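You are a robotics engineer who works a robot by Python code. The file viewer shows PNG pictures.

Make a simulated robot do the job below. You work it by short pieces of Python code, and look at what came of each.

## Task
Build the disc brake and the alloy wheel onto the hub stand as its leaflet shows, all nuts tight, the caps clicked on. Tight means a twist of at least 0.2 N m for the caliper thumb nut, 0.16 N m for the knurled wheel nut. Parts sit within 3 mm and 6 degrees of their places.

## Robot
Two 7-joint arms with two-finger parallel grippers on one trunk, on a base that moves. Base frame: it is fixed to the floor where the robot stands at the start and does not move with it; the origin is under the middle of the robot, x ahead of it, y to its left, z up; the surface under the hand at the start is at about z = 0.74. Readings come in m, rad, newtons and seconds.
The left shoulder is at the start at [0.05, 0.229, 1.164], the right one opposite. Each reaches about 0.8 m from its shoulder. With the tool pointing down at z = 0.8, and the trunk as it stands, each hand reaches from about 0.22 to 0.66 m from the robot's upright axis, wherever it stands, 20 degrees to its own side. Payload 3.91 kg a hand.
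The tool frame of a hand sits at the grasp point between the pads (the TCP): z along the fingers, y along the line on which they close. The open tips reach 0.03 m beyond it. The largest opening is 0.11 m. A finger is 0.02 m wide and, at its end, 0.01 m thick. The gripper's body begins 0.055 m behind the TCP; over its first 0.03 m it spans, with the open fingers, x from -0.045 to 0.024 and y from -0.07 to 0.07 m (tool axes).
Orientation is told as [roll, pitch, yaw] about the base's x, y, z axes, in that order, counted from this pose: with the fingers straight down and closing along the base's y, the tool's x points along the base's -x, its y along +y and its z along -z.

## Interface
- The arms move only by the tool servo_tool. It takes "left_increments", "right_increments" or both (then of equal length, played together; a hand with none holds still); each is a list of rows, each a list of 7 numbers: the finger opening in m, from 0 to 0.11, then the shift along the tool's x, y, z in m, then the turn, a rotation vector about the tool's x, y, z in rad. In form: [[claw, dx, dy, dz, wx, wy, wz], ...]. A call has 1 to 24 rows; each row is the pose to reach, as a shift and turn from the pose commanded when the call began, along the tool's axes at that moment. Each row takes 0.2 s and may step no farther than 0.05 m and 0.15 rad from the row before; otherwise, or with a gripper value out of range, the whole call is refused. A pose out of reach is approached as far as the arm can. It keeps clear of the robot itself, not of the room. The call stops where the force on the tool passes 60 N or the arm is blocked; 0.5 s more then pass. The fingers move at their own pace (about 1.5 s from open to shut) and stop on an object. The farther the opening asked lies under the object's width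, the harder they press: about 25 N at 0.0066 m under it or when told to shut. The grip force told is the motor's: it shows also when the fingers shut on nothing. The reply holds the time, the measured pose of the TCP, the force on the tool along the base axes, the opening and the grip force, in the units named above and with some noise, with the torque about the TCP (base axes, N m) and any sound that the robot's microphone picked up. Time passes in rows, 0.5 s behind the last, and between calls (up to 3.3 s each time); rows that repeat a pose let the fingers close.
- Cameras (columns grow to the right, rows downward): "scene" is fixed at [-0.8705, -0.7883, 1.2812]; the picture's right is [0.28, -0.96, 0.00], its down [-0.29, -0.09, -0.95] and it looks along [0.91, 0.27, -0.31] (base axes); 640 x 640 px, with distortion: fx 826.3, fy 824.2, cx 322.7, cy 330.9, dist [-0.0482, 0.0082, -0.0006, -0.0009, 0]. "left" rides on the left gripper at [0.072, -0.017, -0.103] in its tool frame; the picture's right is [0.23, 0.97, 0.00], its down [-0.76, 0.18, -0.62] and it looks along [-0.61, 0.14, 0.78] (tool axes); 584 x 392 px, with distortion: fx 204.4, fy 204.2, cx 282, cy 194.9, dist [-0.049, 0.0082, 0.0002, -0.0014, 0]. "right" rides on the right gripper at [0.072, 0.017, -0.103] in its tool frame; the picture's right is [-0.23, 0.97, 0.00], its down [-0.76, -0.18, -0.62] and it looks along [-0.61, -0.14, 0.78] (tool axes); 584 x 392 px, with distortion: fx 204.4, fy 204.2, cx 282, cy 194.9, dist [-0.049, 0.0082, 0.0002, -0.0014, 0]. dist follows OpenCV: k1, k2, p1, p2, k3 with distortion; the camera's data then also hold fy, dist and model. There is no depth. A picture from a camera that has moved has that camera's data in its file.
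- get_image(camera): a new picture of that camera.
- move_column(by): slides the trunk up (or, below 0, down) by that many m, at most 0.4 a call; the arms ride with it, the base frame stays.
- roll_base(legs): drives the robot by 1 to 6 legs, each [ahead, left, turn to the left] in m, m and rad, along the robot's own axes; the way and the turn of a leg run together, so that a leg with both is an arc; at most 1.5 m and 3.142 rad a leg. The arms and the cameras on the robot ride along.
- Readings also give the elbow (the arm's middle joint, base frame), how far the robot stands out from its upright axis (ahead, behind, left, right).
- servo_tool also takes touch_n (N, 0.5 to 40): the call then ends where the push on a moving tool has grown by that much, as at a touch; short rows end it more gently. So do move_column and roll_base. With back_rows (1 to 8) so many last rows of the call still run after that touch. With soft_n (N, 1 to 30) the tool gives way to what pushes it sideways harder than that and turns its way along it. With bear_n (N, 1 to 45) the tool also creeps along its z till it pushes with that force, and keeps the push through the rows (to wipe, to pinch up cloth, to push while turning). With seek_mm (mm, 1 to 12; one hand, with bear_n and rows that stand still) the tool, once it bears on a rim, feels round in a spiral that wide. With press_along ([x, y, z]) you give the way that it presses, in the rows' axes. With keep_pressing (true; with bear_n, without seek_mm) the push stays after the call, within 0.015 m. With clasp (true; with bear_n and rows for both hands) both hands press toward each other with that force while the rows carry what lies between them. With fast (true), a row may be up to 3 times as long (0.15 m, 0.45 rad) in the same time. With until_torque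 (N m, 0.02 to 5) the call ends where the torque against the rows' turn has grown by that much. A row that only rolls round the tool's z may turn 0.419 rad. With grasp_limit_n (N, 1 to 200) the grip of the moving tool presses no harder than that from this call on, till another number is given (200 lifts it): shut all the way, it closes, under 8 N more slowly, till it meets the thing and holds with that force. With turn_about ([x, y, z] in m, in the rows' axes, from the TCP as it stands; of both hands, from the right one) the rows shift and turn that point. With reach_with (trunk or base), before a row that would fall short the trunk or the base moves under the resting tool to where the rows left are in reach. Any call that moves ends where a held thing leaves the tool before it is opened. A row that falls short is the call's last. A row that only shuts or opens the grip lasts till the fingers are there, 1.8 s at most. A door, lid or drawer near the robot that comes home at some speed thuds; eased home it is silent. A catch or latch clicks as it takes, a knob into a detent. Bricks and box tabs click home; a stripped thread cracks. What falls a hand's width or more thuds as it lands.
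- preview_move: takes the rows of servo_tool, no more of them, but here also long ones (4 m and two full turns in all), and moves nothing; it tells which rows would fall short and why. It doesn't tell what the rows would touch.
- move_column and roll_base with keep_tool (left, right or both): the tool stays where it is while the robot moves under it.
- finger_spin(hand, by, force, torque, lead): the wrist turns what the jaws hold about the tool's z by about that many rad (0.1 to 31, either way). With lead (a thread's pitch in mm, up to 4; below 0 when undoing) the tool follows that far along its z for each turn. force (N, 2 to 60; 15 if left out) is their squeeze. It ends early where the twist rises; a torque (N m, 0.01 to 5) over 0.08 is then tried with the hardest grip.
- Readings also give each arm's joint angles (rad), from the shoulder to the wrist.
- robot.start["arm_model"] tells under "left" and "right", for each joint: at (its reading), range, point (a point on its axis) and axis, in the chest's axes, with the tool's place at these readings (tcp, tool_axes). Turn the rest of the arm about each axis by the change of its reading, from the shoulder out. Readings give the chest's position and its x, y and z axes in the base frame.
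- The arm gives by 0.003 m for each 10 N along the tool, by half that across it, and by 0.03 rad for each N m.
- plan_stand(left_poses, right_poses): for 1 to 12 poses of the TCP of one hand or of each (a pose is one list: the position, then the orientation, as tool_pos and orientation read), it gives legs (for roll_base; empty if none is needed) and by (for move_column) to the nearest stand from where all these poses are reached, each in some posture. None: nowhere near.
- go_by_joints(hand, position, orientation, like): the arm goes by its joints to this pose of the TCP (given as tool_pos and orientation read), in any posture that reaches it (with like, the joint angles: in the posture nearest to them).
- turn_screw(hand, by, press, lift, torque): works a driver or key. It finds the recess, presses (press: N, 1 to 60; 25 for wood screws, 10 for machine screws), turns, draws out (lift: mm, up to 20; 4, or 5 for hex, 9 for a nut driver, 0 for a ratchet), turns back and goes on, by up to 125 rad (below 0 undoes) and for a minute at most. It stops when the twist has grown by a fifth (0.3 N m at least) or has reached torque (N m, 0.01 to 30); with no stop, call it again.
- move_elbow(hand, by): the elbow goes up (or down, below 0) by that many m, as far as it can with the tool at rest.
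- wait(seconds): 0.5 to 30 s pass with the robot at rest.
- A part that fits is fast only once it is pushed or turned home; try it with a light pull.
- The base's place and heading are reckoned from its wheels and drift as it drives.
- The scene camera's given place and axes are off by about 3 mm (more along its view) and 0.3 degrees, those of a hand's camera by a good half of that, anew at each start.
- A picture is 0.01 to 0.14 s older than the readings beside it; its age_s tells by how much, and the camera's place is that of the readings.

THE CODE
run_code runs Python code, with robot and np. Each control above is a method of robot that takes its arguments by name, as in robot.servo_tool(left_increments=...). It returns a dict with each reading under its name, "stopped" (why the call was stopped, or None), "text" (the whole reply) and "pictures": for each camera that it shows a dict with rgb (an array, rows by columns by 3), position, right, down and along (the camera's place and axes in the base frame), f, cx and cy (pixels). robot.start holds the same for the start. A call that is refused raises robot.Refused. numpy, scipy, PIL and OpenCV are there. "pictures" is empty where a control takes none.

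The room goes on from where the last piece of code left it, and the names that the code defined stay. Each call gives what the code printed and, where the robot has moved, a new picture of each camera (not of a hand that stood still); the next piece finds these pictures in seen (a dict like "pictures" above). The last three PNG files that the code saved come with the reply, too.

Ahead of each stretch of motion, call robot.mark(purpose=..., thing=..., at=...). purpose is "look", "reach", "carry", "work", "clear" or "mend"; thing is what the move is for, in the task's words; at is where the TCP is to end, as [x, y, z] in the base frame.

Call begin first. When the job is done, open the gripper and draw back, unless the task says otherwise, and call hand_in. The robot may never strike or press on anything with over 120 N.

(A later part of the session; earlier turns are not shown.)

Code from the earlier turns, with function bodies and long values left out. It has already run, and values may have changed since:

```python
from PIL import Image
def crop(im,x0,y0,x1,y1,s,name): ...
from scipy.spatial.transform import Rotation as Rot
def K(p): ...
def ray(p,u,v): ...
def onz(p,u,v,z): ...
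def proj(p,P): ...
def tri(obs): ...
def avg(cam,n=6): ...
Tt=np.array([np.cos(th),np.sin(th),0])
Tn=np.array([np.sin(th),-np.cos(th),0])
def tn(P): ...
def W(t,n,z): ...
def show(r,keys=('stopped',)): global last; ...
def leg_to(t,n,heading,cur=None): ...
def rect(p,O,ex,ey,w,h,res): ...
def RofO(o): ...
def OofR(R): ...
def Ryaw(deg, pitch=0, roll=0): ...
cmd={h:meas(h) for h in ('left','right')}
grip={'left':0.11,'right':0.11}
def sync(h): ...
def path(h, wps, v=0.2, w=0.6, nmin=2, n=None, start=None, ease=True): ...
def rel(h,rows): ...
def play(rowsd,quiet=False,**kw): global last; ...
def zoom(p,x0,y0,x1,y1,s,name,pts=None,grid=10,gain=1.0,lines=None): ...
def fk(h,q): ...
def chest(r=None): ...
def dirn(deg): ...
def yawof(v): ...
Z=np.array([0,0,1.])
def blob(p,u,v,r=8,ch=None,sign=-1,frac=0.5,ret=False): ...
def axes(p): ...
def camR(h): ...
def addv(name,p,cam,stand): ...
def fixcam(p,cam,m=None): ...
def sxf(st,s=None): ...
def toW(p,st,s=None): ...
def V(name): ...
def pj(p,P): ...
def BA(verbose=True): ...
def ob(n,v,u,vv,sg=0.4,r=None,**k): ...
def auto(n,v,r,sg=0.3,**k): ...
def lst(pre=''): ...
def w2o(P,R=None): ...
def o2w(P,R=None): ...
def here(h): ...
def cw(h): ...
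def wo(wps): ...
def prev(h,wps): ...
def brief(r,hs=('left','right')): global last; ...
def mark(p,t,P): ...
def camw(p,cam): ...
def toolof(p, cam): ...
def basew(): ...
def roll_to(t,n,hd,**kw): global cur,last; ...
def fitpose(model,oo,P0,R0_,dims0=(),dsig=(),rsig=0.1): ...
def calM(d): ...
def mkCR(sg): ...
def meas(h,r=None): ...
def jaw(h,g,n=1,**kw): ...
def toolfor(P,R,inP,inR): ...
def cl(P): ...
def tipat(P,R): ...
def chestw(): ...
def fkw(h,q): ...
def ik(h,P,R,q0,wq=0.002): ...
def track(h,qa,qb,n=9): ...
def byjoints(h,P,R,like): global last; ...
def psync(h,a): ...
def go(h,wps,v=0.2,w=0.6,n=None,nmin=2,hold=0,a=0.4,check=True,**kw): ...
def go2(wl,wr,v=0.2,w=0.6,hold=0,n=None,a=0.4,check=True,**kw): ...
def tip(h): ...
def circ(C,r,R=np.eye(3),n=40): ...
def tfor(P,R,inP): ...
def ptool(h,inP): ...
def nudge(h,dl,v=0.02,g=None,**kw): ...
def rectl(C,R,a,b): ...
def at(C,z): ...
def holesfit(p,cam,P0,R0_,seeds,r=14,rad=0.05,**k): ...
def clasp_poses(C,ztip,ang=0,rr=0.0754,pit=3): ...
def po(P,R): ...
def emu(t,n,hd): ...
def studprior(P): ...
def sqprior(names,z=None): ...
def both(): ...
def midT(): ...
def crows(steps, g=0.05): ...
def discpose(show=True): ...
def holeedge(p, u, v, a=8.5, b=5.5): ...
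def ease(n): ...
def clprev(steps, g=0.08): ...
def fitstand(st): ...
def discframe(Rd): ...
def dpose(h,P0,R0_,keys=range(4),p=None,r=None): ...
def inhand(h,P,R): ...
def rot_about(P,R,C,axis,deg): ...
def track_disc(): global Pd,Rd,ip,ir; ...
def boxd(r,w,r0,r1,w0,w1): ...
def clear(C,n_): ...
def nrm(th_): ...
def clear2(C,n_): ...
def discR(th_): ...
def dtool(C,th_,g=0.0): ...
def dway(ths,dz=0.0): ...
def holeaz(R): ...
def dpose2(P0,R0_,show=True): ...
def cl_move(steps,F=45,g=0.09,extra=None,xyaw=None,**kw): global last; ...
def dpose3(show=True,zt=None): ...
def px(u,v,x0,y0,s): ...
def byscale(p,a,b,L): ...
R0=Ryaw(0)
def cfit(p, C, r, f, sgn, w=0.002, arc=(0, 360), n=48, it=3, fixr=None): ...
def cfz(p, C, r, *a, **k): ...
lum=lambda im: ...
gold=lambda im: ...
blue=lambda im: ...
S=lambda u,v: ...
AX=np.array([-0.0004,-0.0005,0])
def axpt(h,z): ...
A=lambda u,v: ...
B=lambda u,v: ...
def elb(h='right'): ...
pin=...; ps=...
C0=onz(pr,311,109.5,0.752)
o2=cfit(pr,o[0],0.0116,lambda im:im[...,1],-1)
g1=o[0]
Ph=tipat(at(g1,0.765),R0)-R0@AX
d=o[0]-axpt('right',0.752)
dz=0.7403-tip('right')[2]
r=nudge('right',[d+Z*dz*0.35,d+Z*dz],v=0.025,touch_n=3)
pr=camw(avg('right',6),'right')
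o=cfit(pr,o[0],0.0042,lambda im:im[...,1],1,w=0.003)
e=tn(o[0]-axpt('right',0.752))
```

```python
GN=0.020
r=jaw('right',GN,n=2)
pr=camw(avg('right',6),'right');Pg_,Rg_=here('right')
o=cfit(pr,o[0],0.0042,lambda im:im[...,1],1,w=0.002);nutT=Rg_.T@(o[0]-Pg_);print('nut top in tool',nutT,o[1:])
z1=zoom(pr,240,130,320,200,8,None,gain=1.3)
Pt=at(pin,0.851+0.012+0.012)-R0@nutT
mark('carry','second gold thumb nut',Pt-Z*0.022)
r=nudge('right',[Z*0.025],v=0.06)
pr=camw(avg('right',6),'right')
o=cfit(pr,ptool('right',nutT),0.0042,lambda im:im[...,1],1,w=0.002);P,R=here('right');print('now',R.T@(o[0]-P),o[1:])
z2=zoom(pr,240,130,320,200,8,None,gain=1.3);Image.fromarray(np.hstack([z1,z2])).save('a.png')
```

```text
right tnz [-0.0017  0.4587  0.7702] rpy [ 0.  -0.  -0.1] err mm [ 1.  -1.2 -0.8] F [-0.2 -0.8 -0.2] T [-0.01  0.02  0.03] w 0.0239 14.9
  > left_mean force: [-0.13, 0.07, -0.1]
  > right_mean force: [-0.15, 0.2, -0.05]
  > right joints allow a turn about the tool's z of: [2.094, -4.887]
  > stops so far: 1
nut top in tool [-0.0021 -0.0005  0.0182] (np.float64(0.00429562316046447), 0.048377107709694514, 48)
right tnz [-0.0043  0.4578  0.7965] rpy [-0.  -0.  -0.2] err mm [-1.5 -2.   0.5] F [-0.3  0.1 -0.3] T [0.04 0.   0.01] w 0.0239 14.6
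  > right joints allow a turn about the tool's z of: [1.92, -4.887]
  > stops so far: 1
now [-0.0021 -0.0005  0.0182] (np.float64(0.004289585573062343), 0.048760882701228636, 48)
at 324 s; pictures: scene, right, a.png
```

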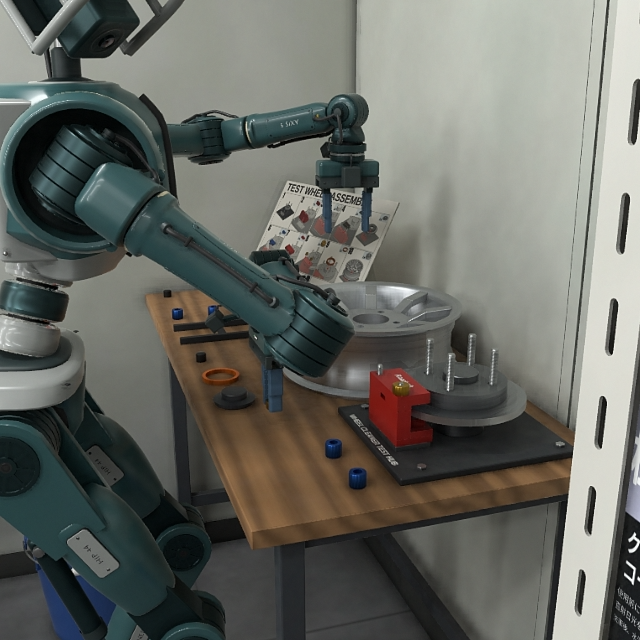

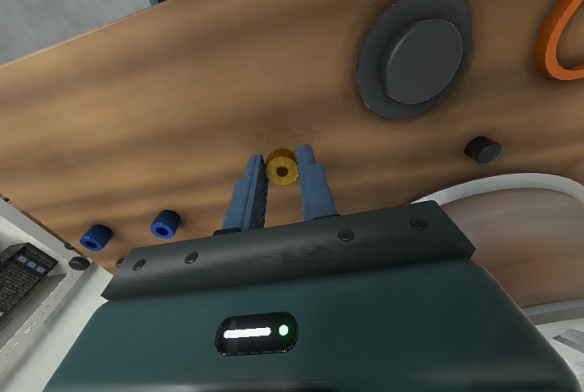

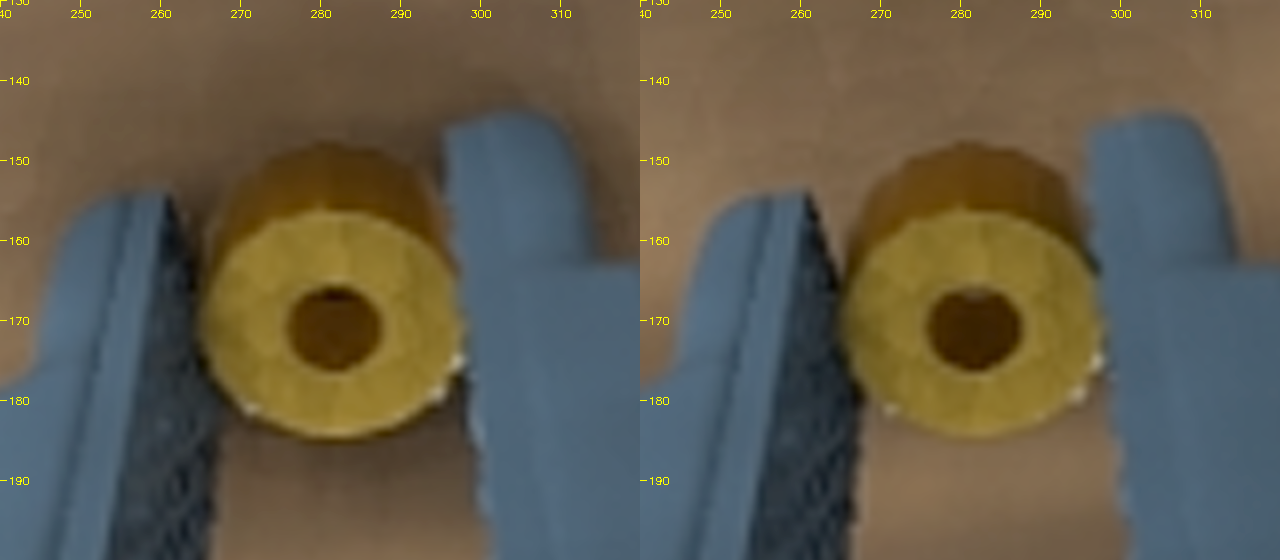

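```python
r=go('right',[(W(-0.05,0.53,Pt[2]+0.0),R0,GN),(Pt+Z*0.012+W(0.01,-0.015,0),R0,GN),(Pt+Z*0.010,R0,GN),(Pt,R0,GN)],v=0.08,a=0.3,hold=1)
pr=camw(avg('right',8),'right');p_g1b=pr
zoom(pr,150,105,350,215,6,'a.png',gain=1.2);
ps=fixcam(avg('scene',8),'scene')
zoom(ps,355,335,435,415,12,'b.png',gain=1.6);
```

```text
right tnz [-0.0934  0.6006  0.8936] rpy [ 0.   0.1 -0.2] err mm [-1.   1.3  0.4] F [ 0.1 -0.   0.5] T [ 0.    0.01 -0.03] w 0.0239 14.2
  > right joints allow a turn about the tool's z of: [2.094, -4.014]
  > stops so far: 1
at 328 s; pictures: scene, right, a.png, b.png
```

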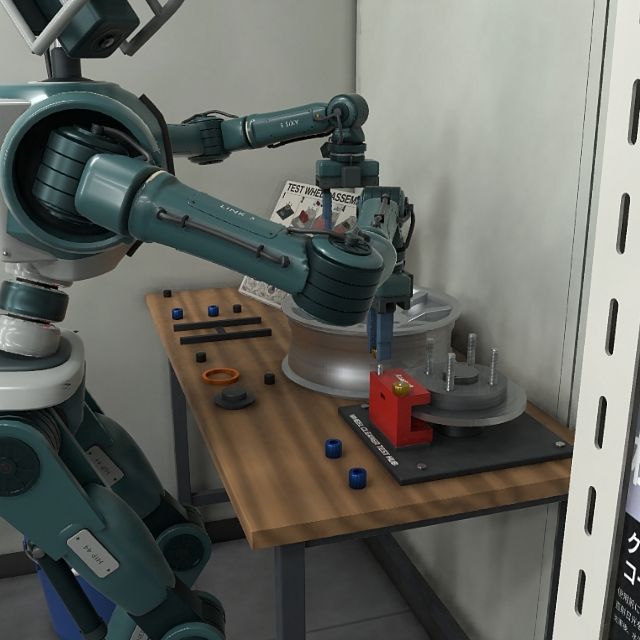

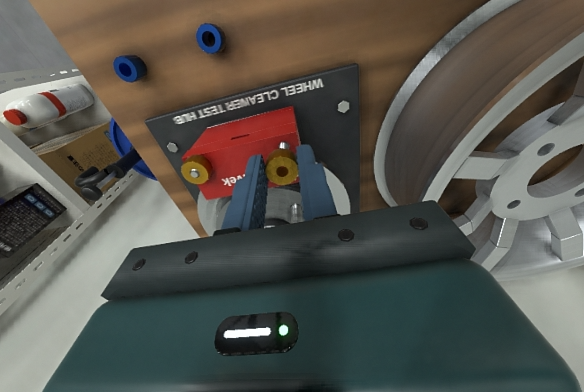

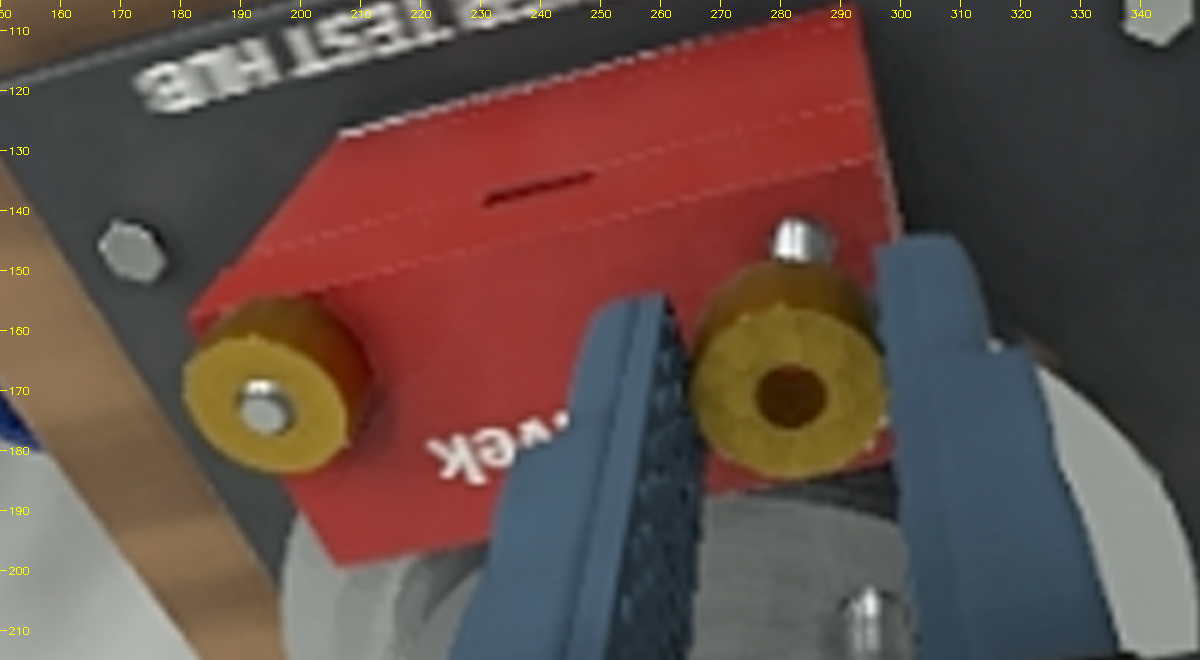

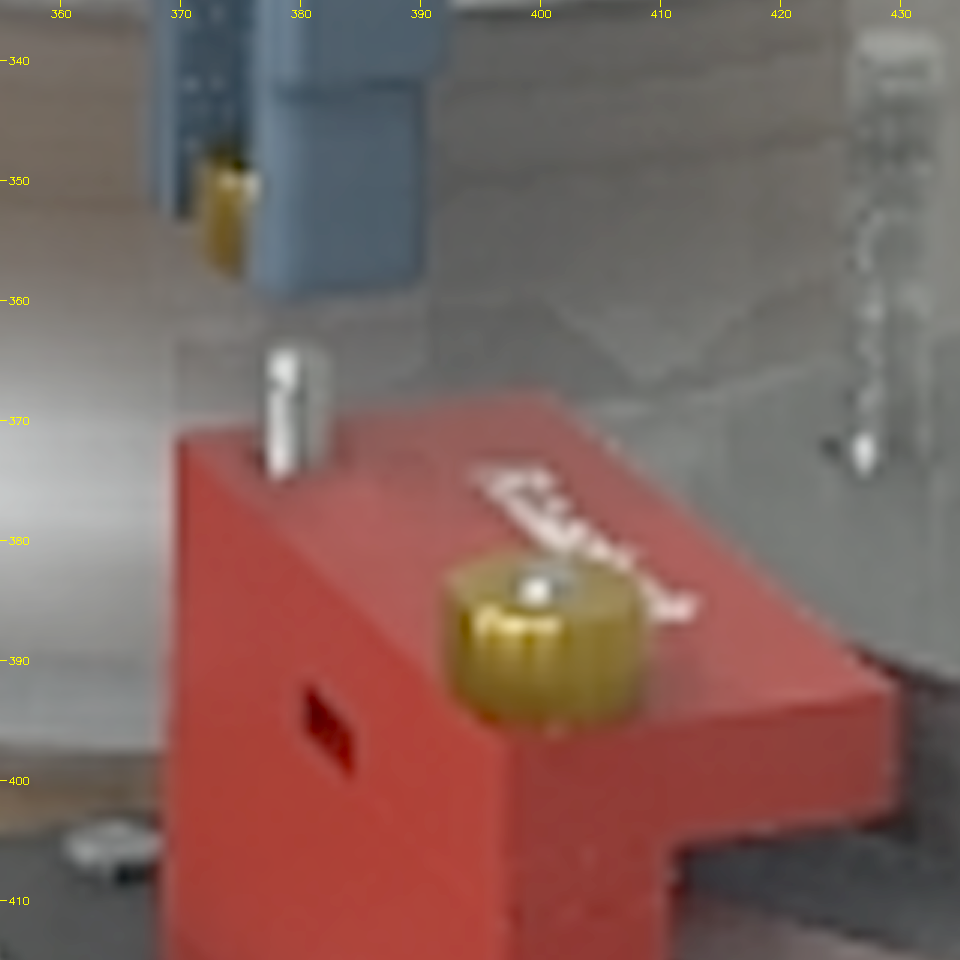

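```python
A=lambda u,v:px(u,v,150,105,6)
a,b=byscale(pr,A(187,320),A(880,157),0.106);print('corners',a,b,tn(onz(pr,*A(338,568),a[2])))
zc=a[2]
print('pin2 top',tn(onz(pr,*A(265,414),zc+0.0148)))
print('pin1 foot front',tn(onz(pr,*A(798,216),zc)),'left',tn(onz(pr,*A(772,245),zc)),'right',tn(onz(pr,*A(834,240),zc)))
o=cfit(pr,ptool('right',nutT),0.0042,lambda im:im[...,1],1,w=0.002);print('nut',tn(o[0]),o[1:],'axis',tn(axpt('right',o[0][2])))
o2=cfit(pr,onz(pr,*A(268,405),zc+0.012),0.0116,lambda im:im[...,1],-1);print('nut on p2',tn(o2[0]),o2[1:])
zoom(pr,255,125,315,190,14,'a.png',gain=1.3,lines=[circ(o[0],o[1])]);
Cr=W(-0.1325,0.6155,0.8362);RTN=np.stack([Tt,Tn,Z],1)
zoom(ps,355,345,445,425,12,'b.png',gain=1.6,lines=[rectl(Cr,RTN,0.053,0.025),rectl(Cr-Z*0.0157,RTN,0.053,0.025)]);
```

```text
corners [-0.1848  0.5923  0.8349] [-0.0788  0.5924  0.8349] [-0.1847  0.6424  0.8349]
pin2 top [-0.1719  0.603   0.8497]
pin1 foot front [-0.0918  0.5982  0.8349] left [-0.0964  0.6016  0.8349] right [-0.0876  0.6029  0.8349]
nut [-0.0939  0.6027  0.8754] (np.float64(0.0042986626580587715), 0.058063328294790786, 48) axis [-0.0939  0.601   0.8754]
nut on p2 [-0.1731  0.6034  0.8469] (np.float64(0.011655978543094418), 0.10708011779870119, 48)
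at 328 s; pictures: a.png, b.png
```

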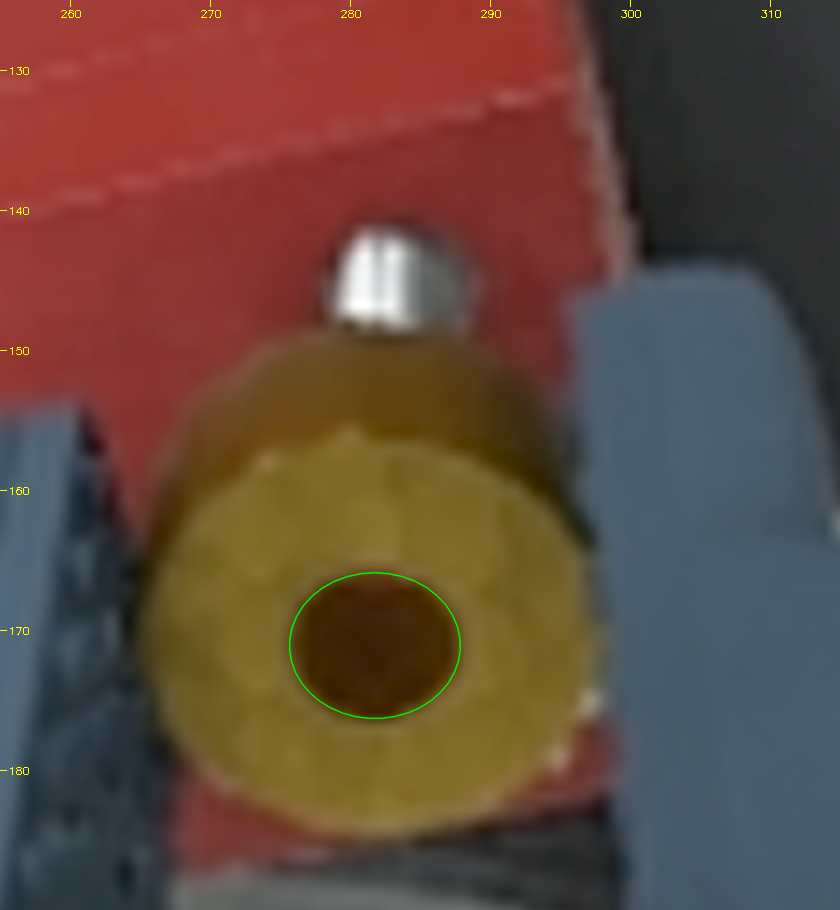

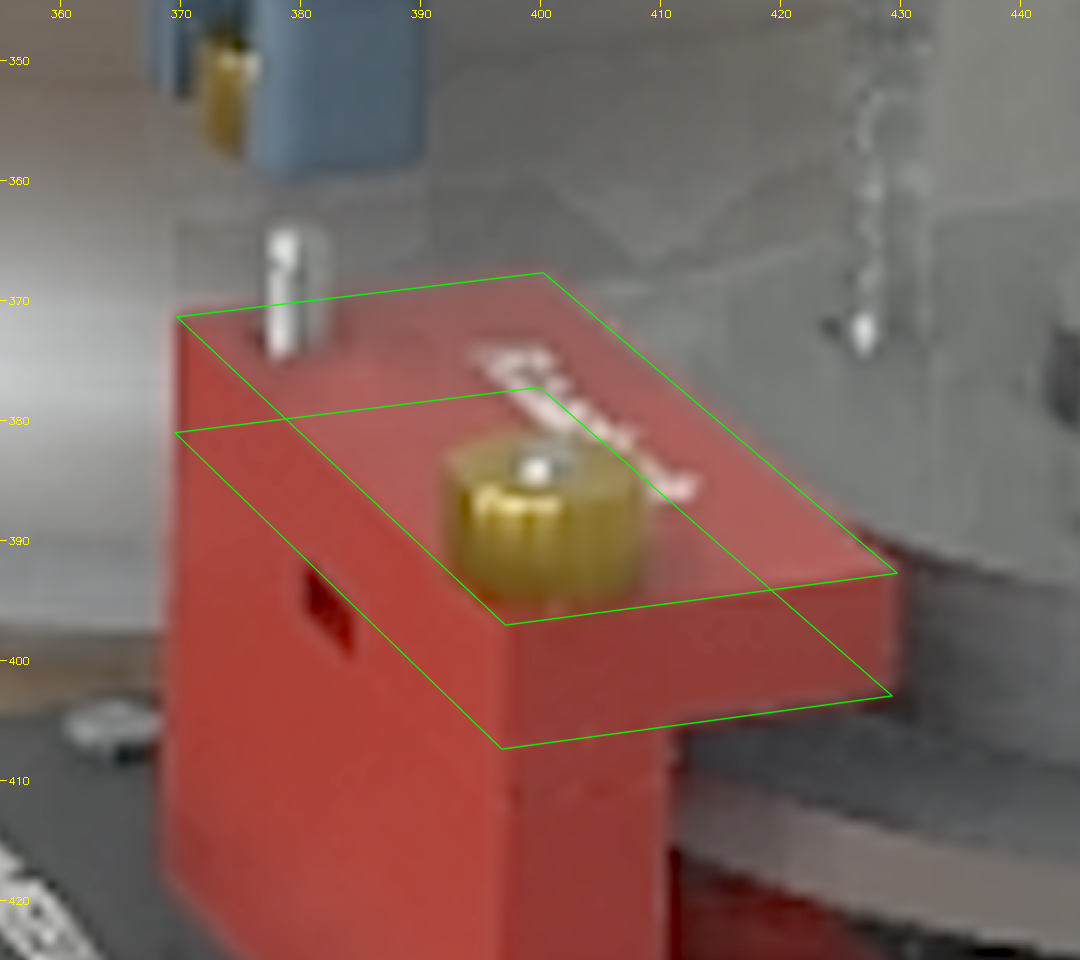

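```python
r=nudge('right',[W(0.0014,0.0003,-0.004),W(0.0014,0.0003,-0.027)],v=0.018,touch_n=3)
print(tn(tip('right')),'nut bottom',tn(ptool('right',nutT))[2]-0.012)
pr=camw(avg('right',8),'right')
zoom(pr,255,125,315,190,14,'a.png',gain=1.3);
ps=fixcam(avg('scene',8),'scene')
zoom(ps,355,335,435,415,12,'b.png',gain=1.6);
```

```text
right tnz [-0.0929  0.6     0.8714] rpy [ 0.  -0.1 -0.2] err mm [0. 0. 0.] F [-0.1  1.5 -1.4] T [-0.04  0.03  0.01] w 0.0239 14.3
  > right joints allow a turn about the tool's z of: [2.094, -4.014]
  > stops so far: 1
  > stopped in row 9 (right hand): the force on the tool changed by as much as was asked; the commanded pose now lies on the row's line, as far along as the tool got
STOPPED stopped in row 9 (right hand): the force on the tool changed by as much as was asked; the commanded pose now lies on the row's line, as far along as the tool got
[-0.0929  0.6     0.8419] nut bottom 0.8411455723174437
at 330 s; pictures: scene, right, a.png, b.png
```

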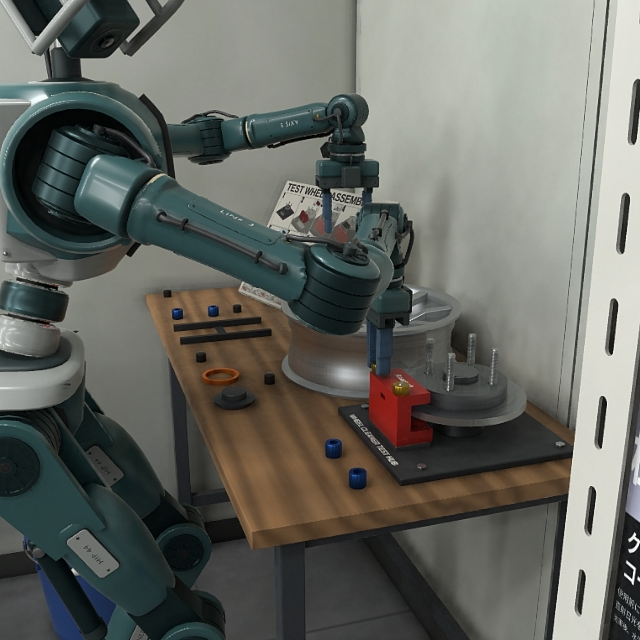

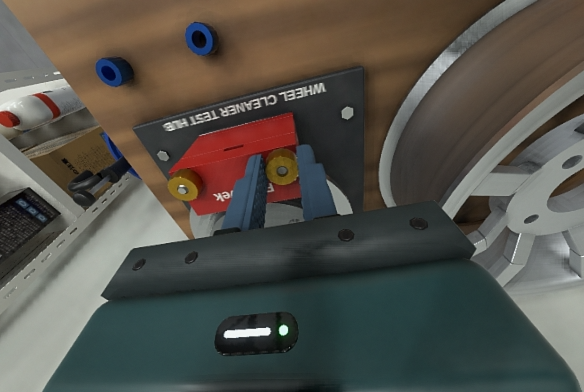

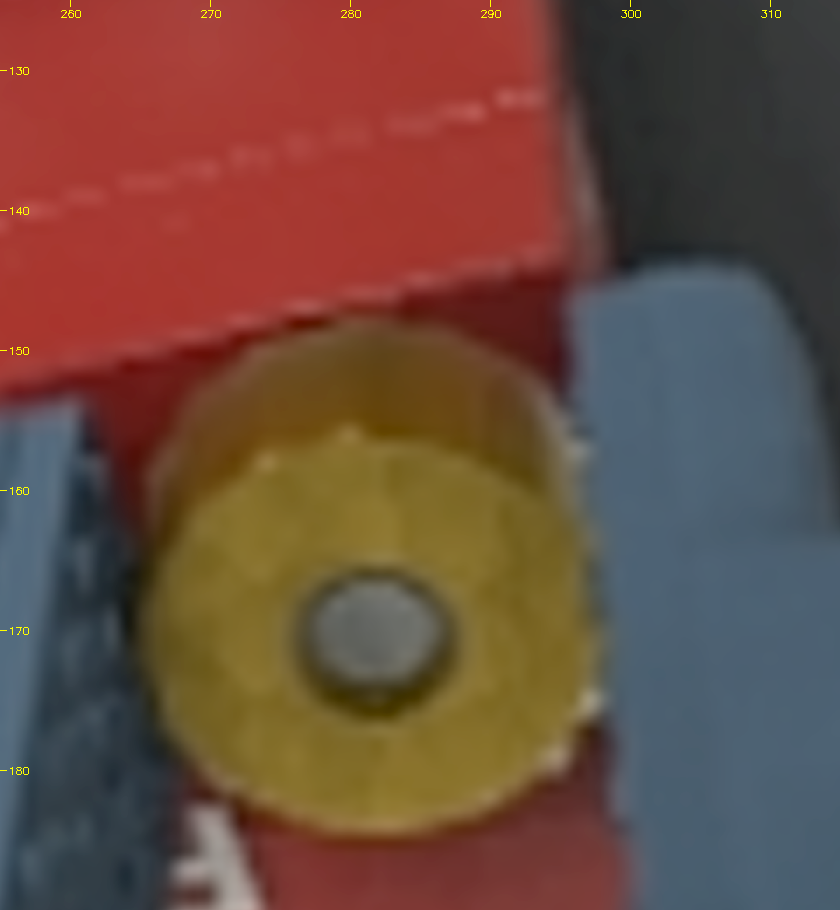

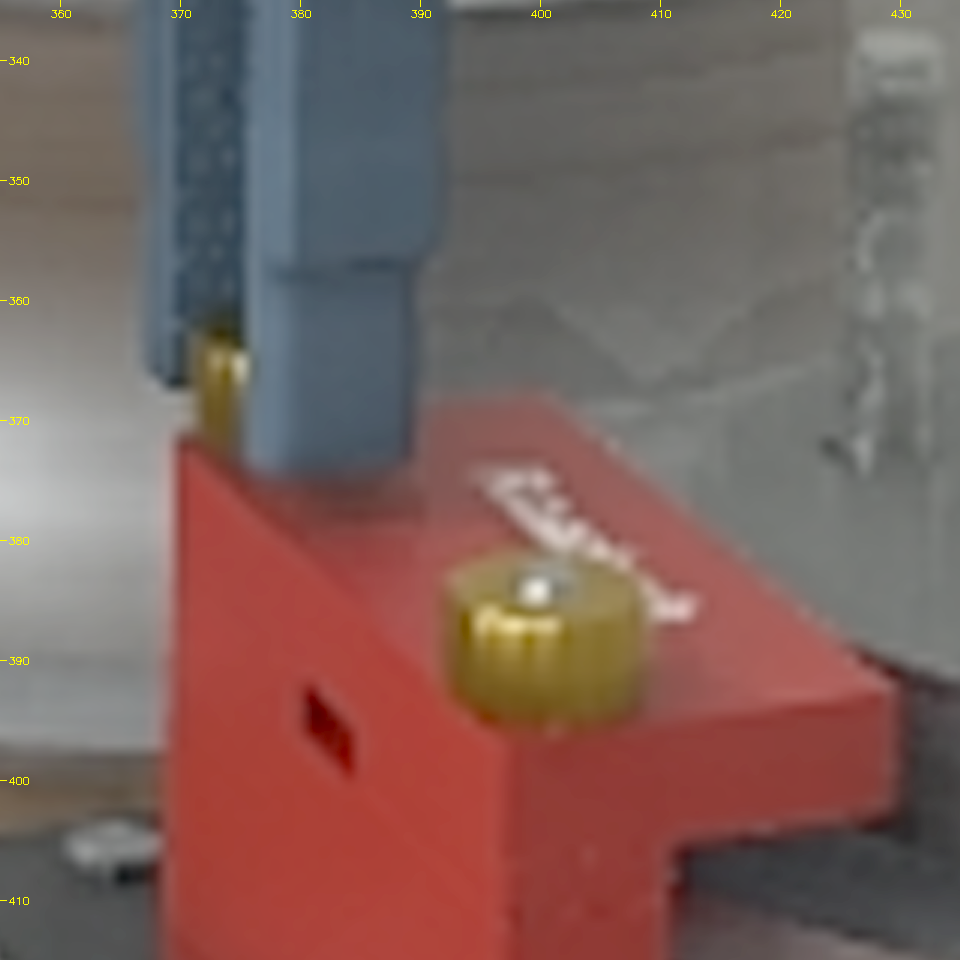

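```python
mark('work','second caliper thumb nut',cw('right')[0]-Z*0.0035)
r=robot.finger_spin(hand='right',by=30,force=15,torque=0.26,lead=0.95);sync('right');grip['right']=r['right_grip_width'];brief(r,['right'])
print(elb(),tn(tip('right')))
pr=camw(avg('right',8),'right')
zoom(pr,225,115,345,215,8,'a.png',gain=1.2);
ps=fixcam(avg('scene',8),'scene')
zoom(ps,355,335,435,415,12,'b.png',gain=1.6);
```

```text
right tnz [-0.0917  0.6008  0.8713] rpy [   0.7    0.9 -100.9] err mm [0. 0. 0.] F [ 1.2  0.5 -0.1] T [0.   0.   0.02] w 0.0377 0.1
  > left_mean force: [-0.09, -0.16, -0.21]
  > right_mean force: [0.28, -0.05, -0.01]
  > stops so far: 1
  > fingers rolled: 20.595
  > strokes: 8
[-0.2817  0.3956  0.9457] [-0.0913  0.6012  0.8418]
at 396 s; pictures: scene, right, a.png, b.png
```

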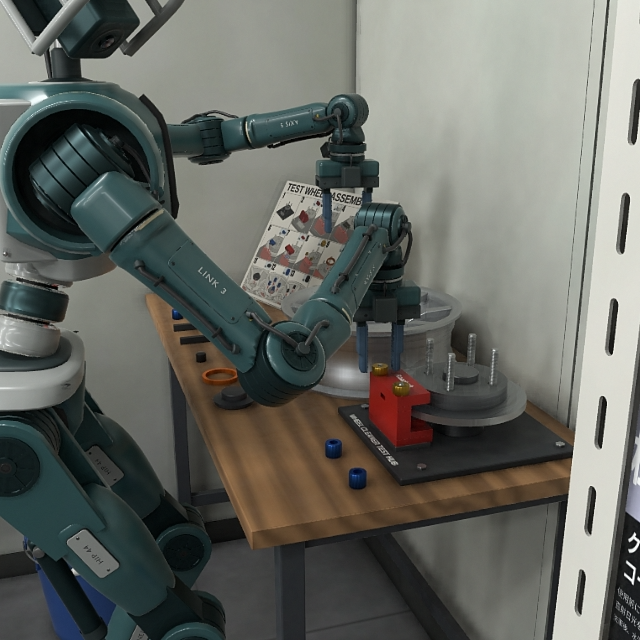

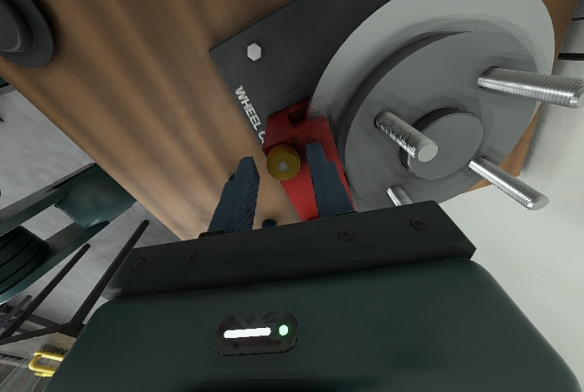

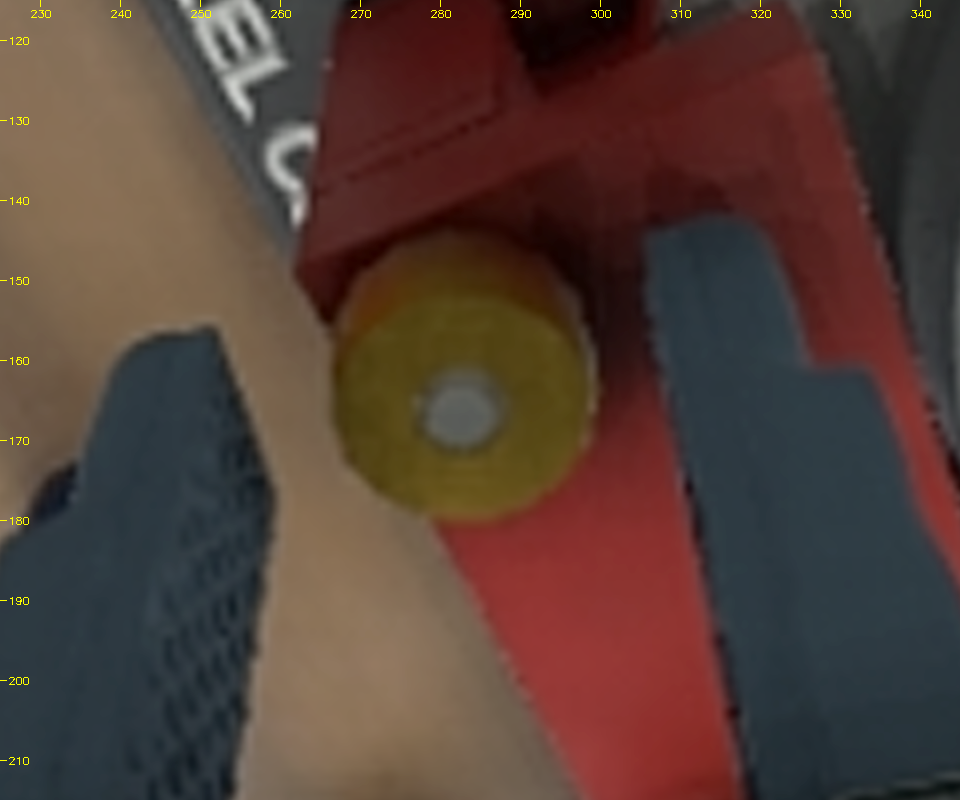

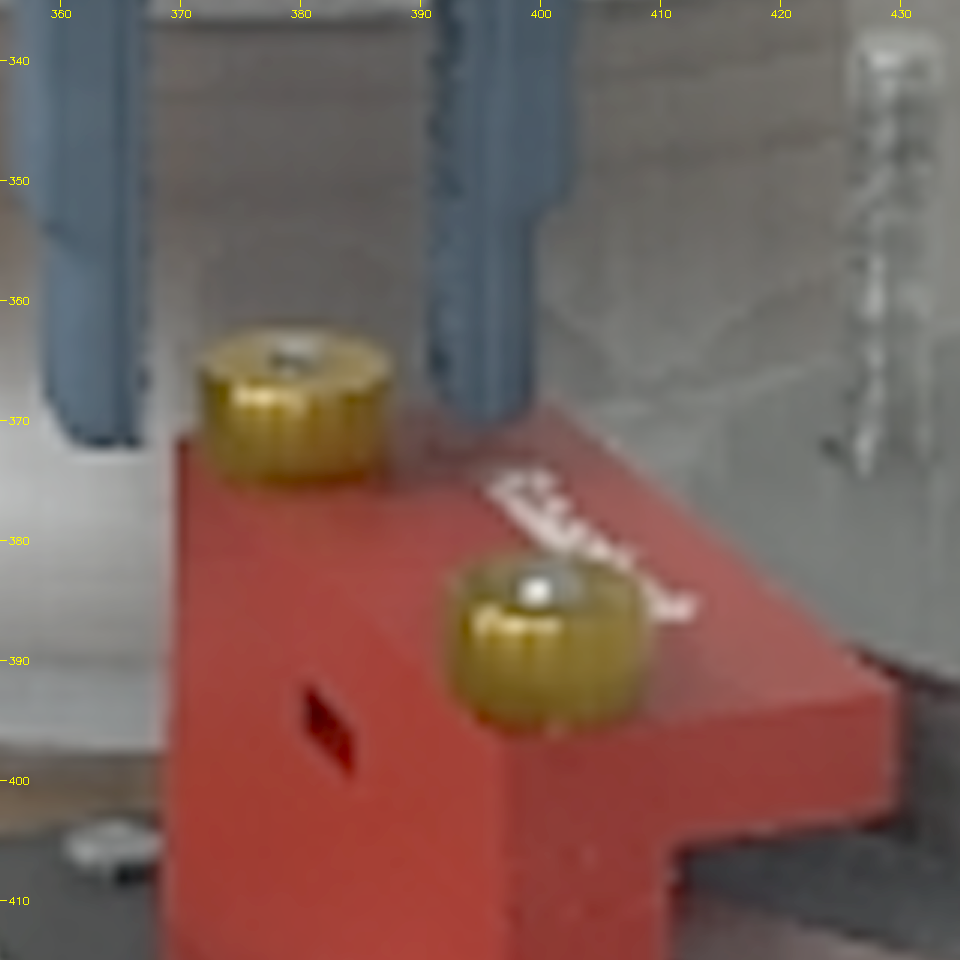

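```python
o=cfit(pr,W(-0.0925,0.6015,0.849),0.0116,lambda im:im[...,1]-im[...,2],-1,w=0.003);d=o[0]-axpt('right',0.849);print(tn(d),o[1:])
r=nudge('right',[d*0.7-Z*0.0025],v=0.02)
r=robot.finger_spin(hand='right',by=10,force=15,torque=0.26,lead=1.25);sync('right');grip['right']=r['right_grip_width'];brief(r,['right'])
print(elb(),tn(tip('right')))
pr=camw(avg('right',8),'right')
zoom(pr,225,115,345,215,8,'a.png',gain=1.2);
ps=fixcam(avg('scene',8),'scene')
zoom(ps,355,335,435,415,12,'b.png',gain=1.6);
```

```text
[-0.0004  0.0012  0.    ] (np.float64(0.011708608321539625), 0.15937040880020792, 47)
right tnz [-0.0915  0.6036  0.8689] rpy [   0.8    0.9 -100.9] err mm [0.5 2.  0.1] F [ 0.  -0.2  0.3] T [-0.01  0.    0.03] w 0.0377 0.1
  > right joints allow a turn about the tool's z of: [0.349, -5.934]
  > stops so far: 1
right tnz [-0.0927  0.6016  0.8708] rpy [   0.5    0.6 -118.9] err mm [0. 0. 0.] F [-0.8  0.7  0.6] T [-0.01 -0.01 -0.01] w 0.0377 0.0
  > left_mean force: [0.06, 0.26, -0.39]
  > right_mean force: [-0.23, -0.28, -0.02]
  > stops so far: 1
  > fingers rolled: 9.756
  > strokes: 8
[-0.2822  0.3973  0.9434] [-0.0925  0.6019  0.8413]
at 455 s; pictures: scene, right, a.png, b.png
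```

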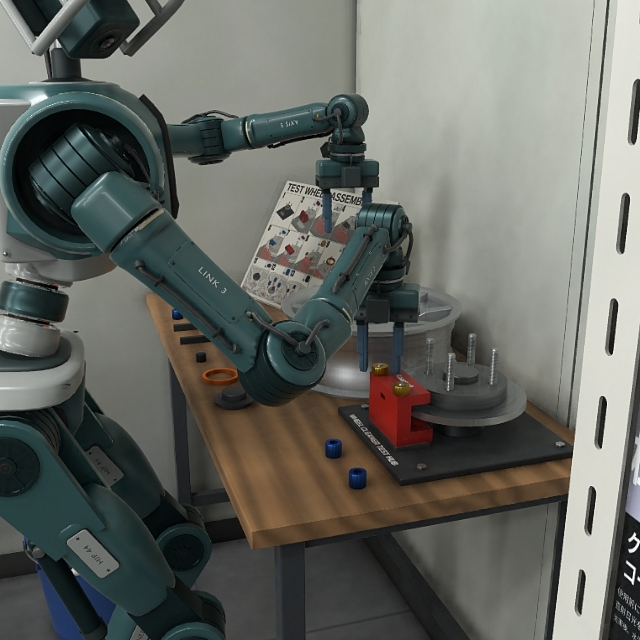

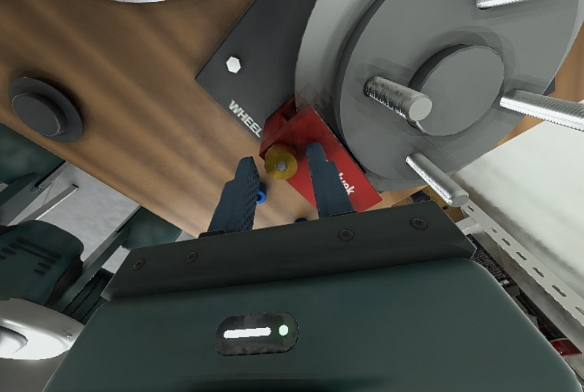

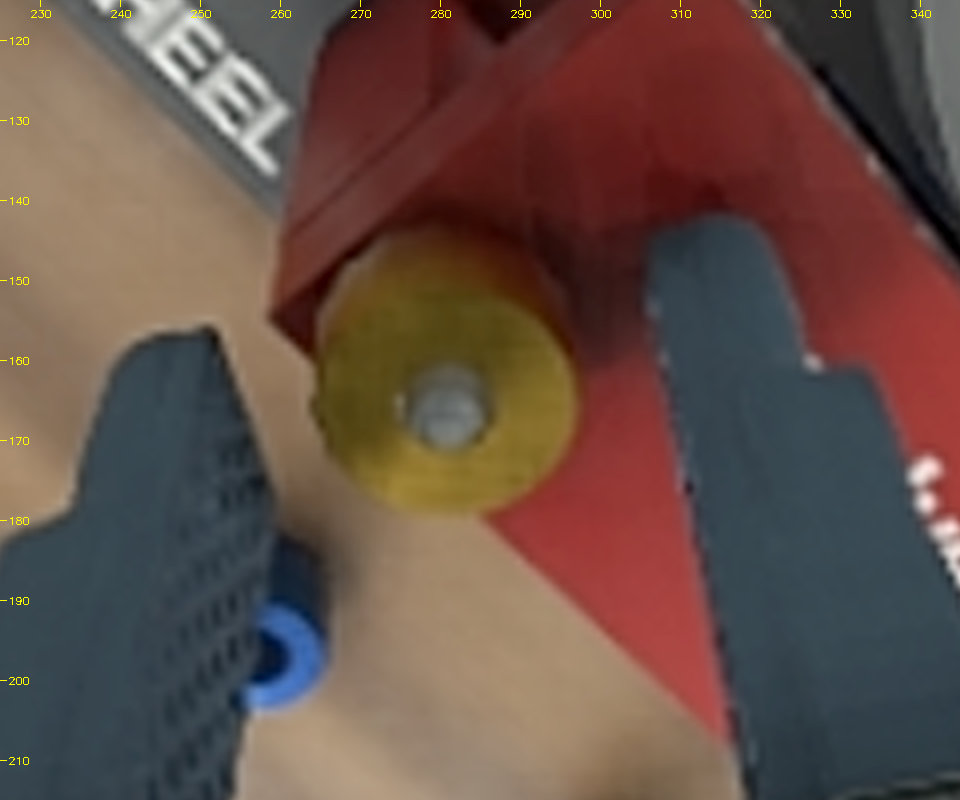

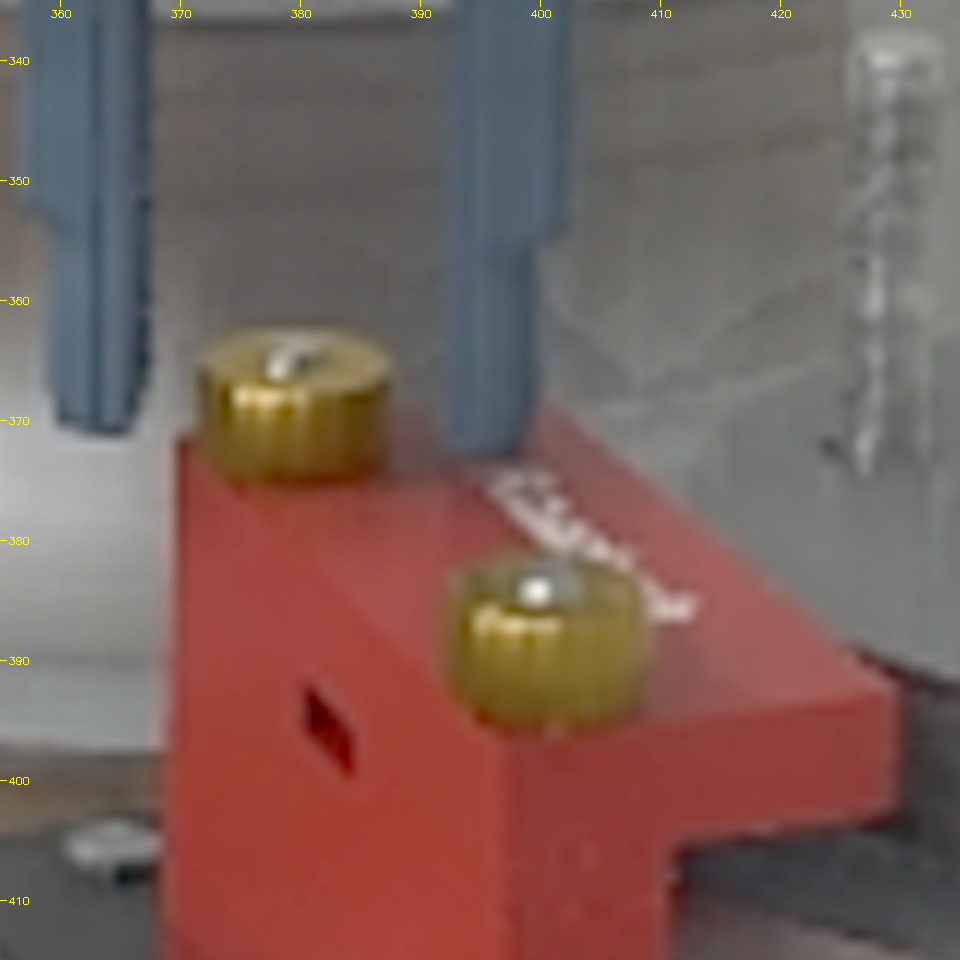

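```python
print(r['text']); print(r.keys())
zoom(ps,365,355,415,400,20,'b.png',gain=1.6,lines=[circ(W(-0.0928,0.6008,z),0.0117) for z in (0.8362,0.8482)]+[circ(W(-0.1728,0.6008,z),0.0117) for z in (0.8362,0.8482)]);
```

```text
clock: 455.2
left_tool_pos: [0.614, -0.3957, 1.008]
left_orientation: [-0.001, 0.0, -2.663]
left_force: [-0.5, -0.1, 0.3]
left_mean force: [0.06, 0.26, -0.39]
left_torque: [0.0, 0.02, 0.03]
left_grip_width: 0.06
left_gripper_force: 0.1
left_joint angles: [1.426, 0.897, -1.25, 1.618, -1.653, 1.784, 2.22]
left_elbow: [0.6408, -0.1038, 1.1372]
right_tool_pos: [0.2634, -0.5448, 0.8734]
right_orientation: [0.01, 0.009, -3.033]
right_force: [-0.3, -1.0, 0.6]
right_mean force: [-0.23, -0.28, -0.02]
right_torque: [-0.01, 0.0, -0.01]
right_grip_width: 0.0377
right_gripper_force: 0.0
right_joint angles: [0.719, 0.269, -0.761, 1.716, 0.724, -2.014, 2.878]
right_elbow: [-0.0079, -0.4877, 0.9434]
trunk travel left (down, up): [-0.382, 0.121]
robot x, y, heading: [0.1179, -0.1143, -1.039]
stands out: [0.552, 0.295, 0.528, 0.365]
chest position: [0.1171, -0.1131, 1.1616]
chest axes: [[0.5045, -0.8634, 0.0], [0.8634, 0.5045, 0.0], [0.0, 0.0, 1.0]]
stops so far: 1
fingers rolled: 9.756
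strokes: 8
dict_keys(['stopped', 'text', 'clock', 'left_tool_pos', 'left_orientation', 'left_force', 'left_mean force', 'left_torque', 'left_grip_width', 'left_gripper_force', 'left_joint angles', 'left_elbow', 'right_tool_pos', 'right_orientation', 'right_force', 'right_mean force', 'right_torque', 'right_grip_width', 'right_gripper_force', 'right_joint angles', 'right_elbow', 'trunk travel left (down, up)', 'robot x, y, heading', 'stands out', 'chest position', 'chest axes', 'stops so far', 'fingers rolled', 'strokes', 'pictures'])
at 455 s; pictures: b.png
```

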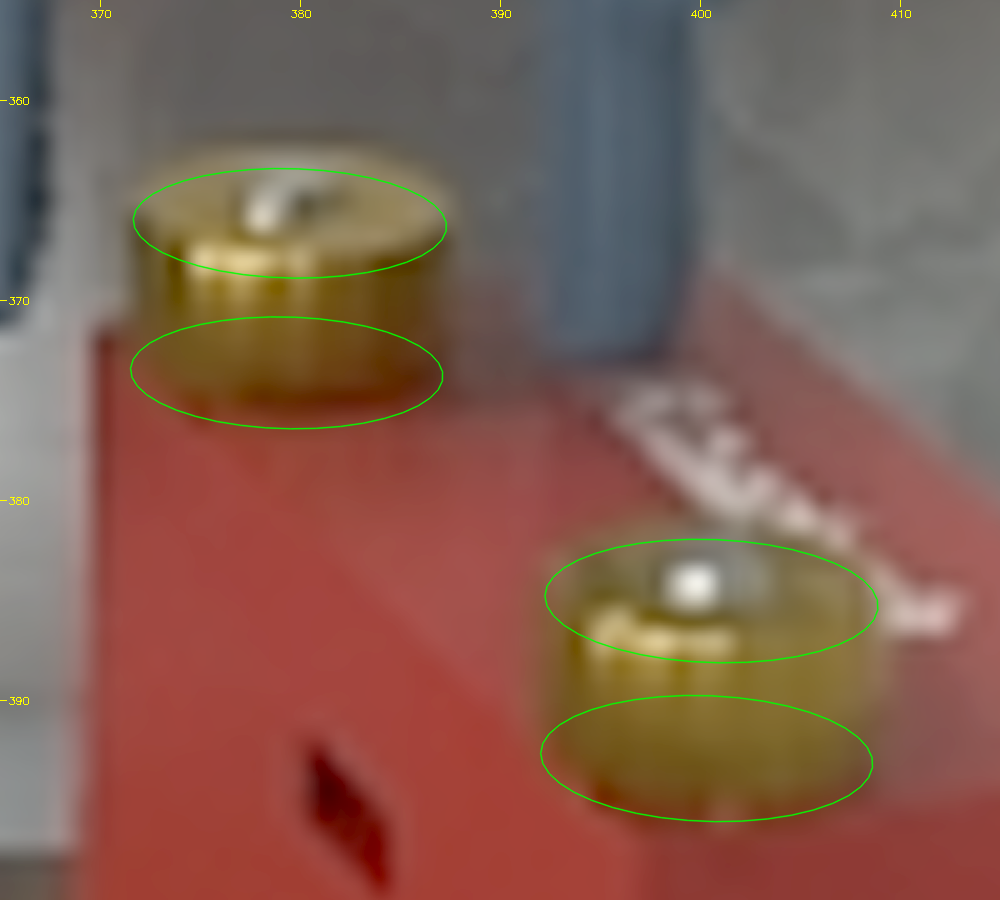

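```python
o=cfit(pr,W(-0.0925,0.6015,0.8485),0.0116,lambda im:im[...,1]-im[...,2],-1,w=0.003);print(tn(o[0]),o[1:],tn(axpt('right',0.8485)))
Rn=Ryaw(-25);Pn=tipat(at(o[0],0.8385),Rn)-Rn@AX
mark('work','second caliper thumb nut',Pn)
r=go('right',[(Pn,Rn,0.036)],v=0.05,w=0.7,a=0,hold=1)
pr=camw(avg('right',8),'right')
o=cfit(pr,o[0],0.0116,lambda im:im[...,1]-im[...,2],-1,w=0.003);print(tn(o[0]-axpt('right',0.8485)),o[1:],tn(tip('right')))
zoom(pr,225,115,345,215,8,'a.png',gain=1.2,lines=[circ(o[0],o[1])]);
```

```text
[-0.0919  0.6014  0.8485] (np.float64(0.011838138341639999), 0.2058003833366132, 45) [-0.0927  0.6012  0.8485]
right tnz [-0.0921  0.6022  0.8686] rpy [  0.3   0.4 -25. ] err mm [-0.8  0.9  0.6] F [ 0.9 -0.7  0.5] T [-0.02 -0.01  0.02] w 0.0355 0.1
  > right joints allow a turn about the tool's z of: [1.745, -4.538]
  > stops so far: 1
[-0.0008  0.0017  0.    ] (np.float64(0.01175679383553971), 0.07175842510316957, 48) [-0.0919  0.6021  0.8391]
at 458 s; pictures: scene, right, a.png
```

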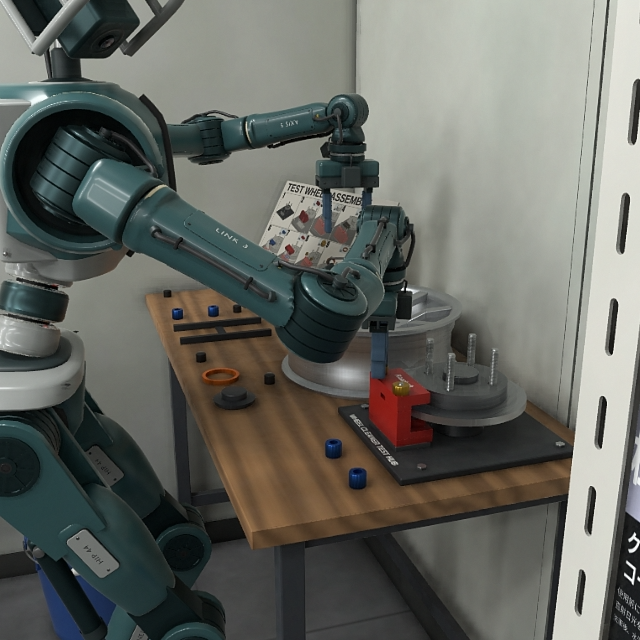

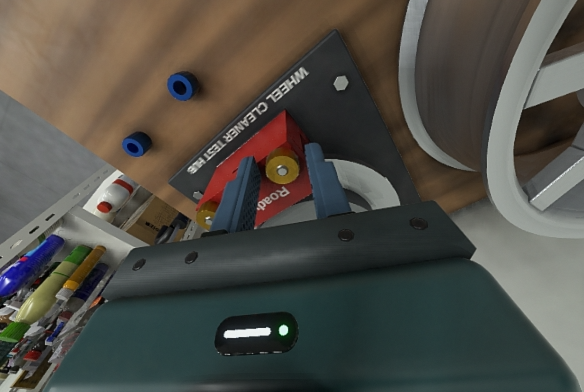

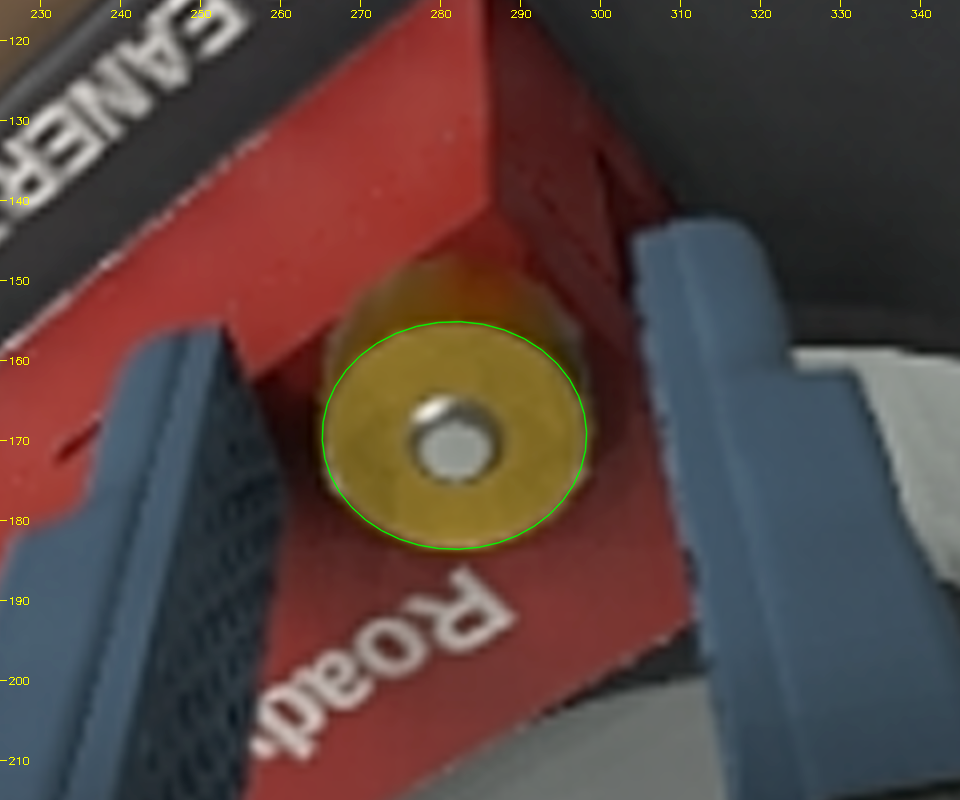

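```python
print(list(robot.get_image(camera='right').keys()))
r=jaw('right',0.0,n=2)
def twist(h,ang,step=0.06,**kw):
    P,R=cmd[h];n=int(np.ceil(abs(ang)/step));ax=P+R@AX
    rows=[]
    for i in range(1,n+1):
        Ri=R@Rot.from_rotvec([0,0,ang*i/n]).as_matrix();rows.append((ax-Ri@AX,Ri,grip[h]))
    return play({h:rows},**kw)
r=twist('right',0.3,until_torque=0.27)
pr=camw(avg('right',8),'right')
zoom(pr,225,115,345,215,8,'a.png',gain=1.2);
```

```text
['stopped', 'text', 'taken', 'pictures']
right tnz [-0.0923  0.6022  0.8686] rpy [  0.3   0.3 -25. ] err mm [-1.   1.   0.6] F [0.2 0.3 0.1] T [0.01 0.04 0.  ] w 0.0236 24.9
  > left_mean force: [-0.26, 0.04, -0.08]
  > right_mean force: [-0.18, -0.08, 0.23]
  > right joints allow a turn about the tool's z of: [1.745, -4.538]
  > stops so far: 1
right tnz [-0.0918  0.6     0.8692] rpy [  0.3   0.2 -42. ] err mm [-0.6 -1.5  1.2] F [-0.2  1.  -0.5] T [ 0.01 -0.02  0.  ] w 0.0236 25.4
  > right joints allow a turn about the tool's z of: [1.396, -4.887]
  > stops so far: 1
at 460 s; pictures: scene, right, a.png
```

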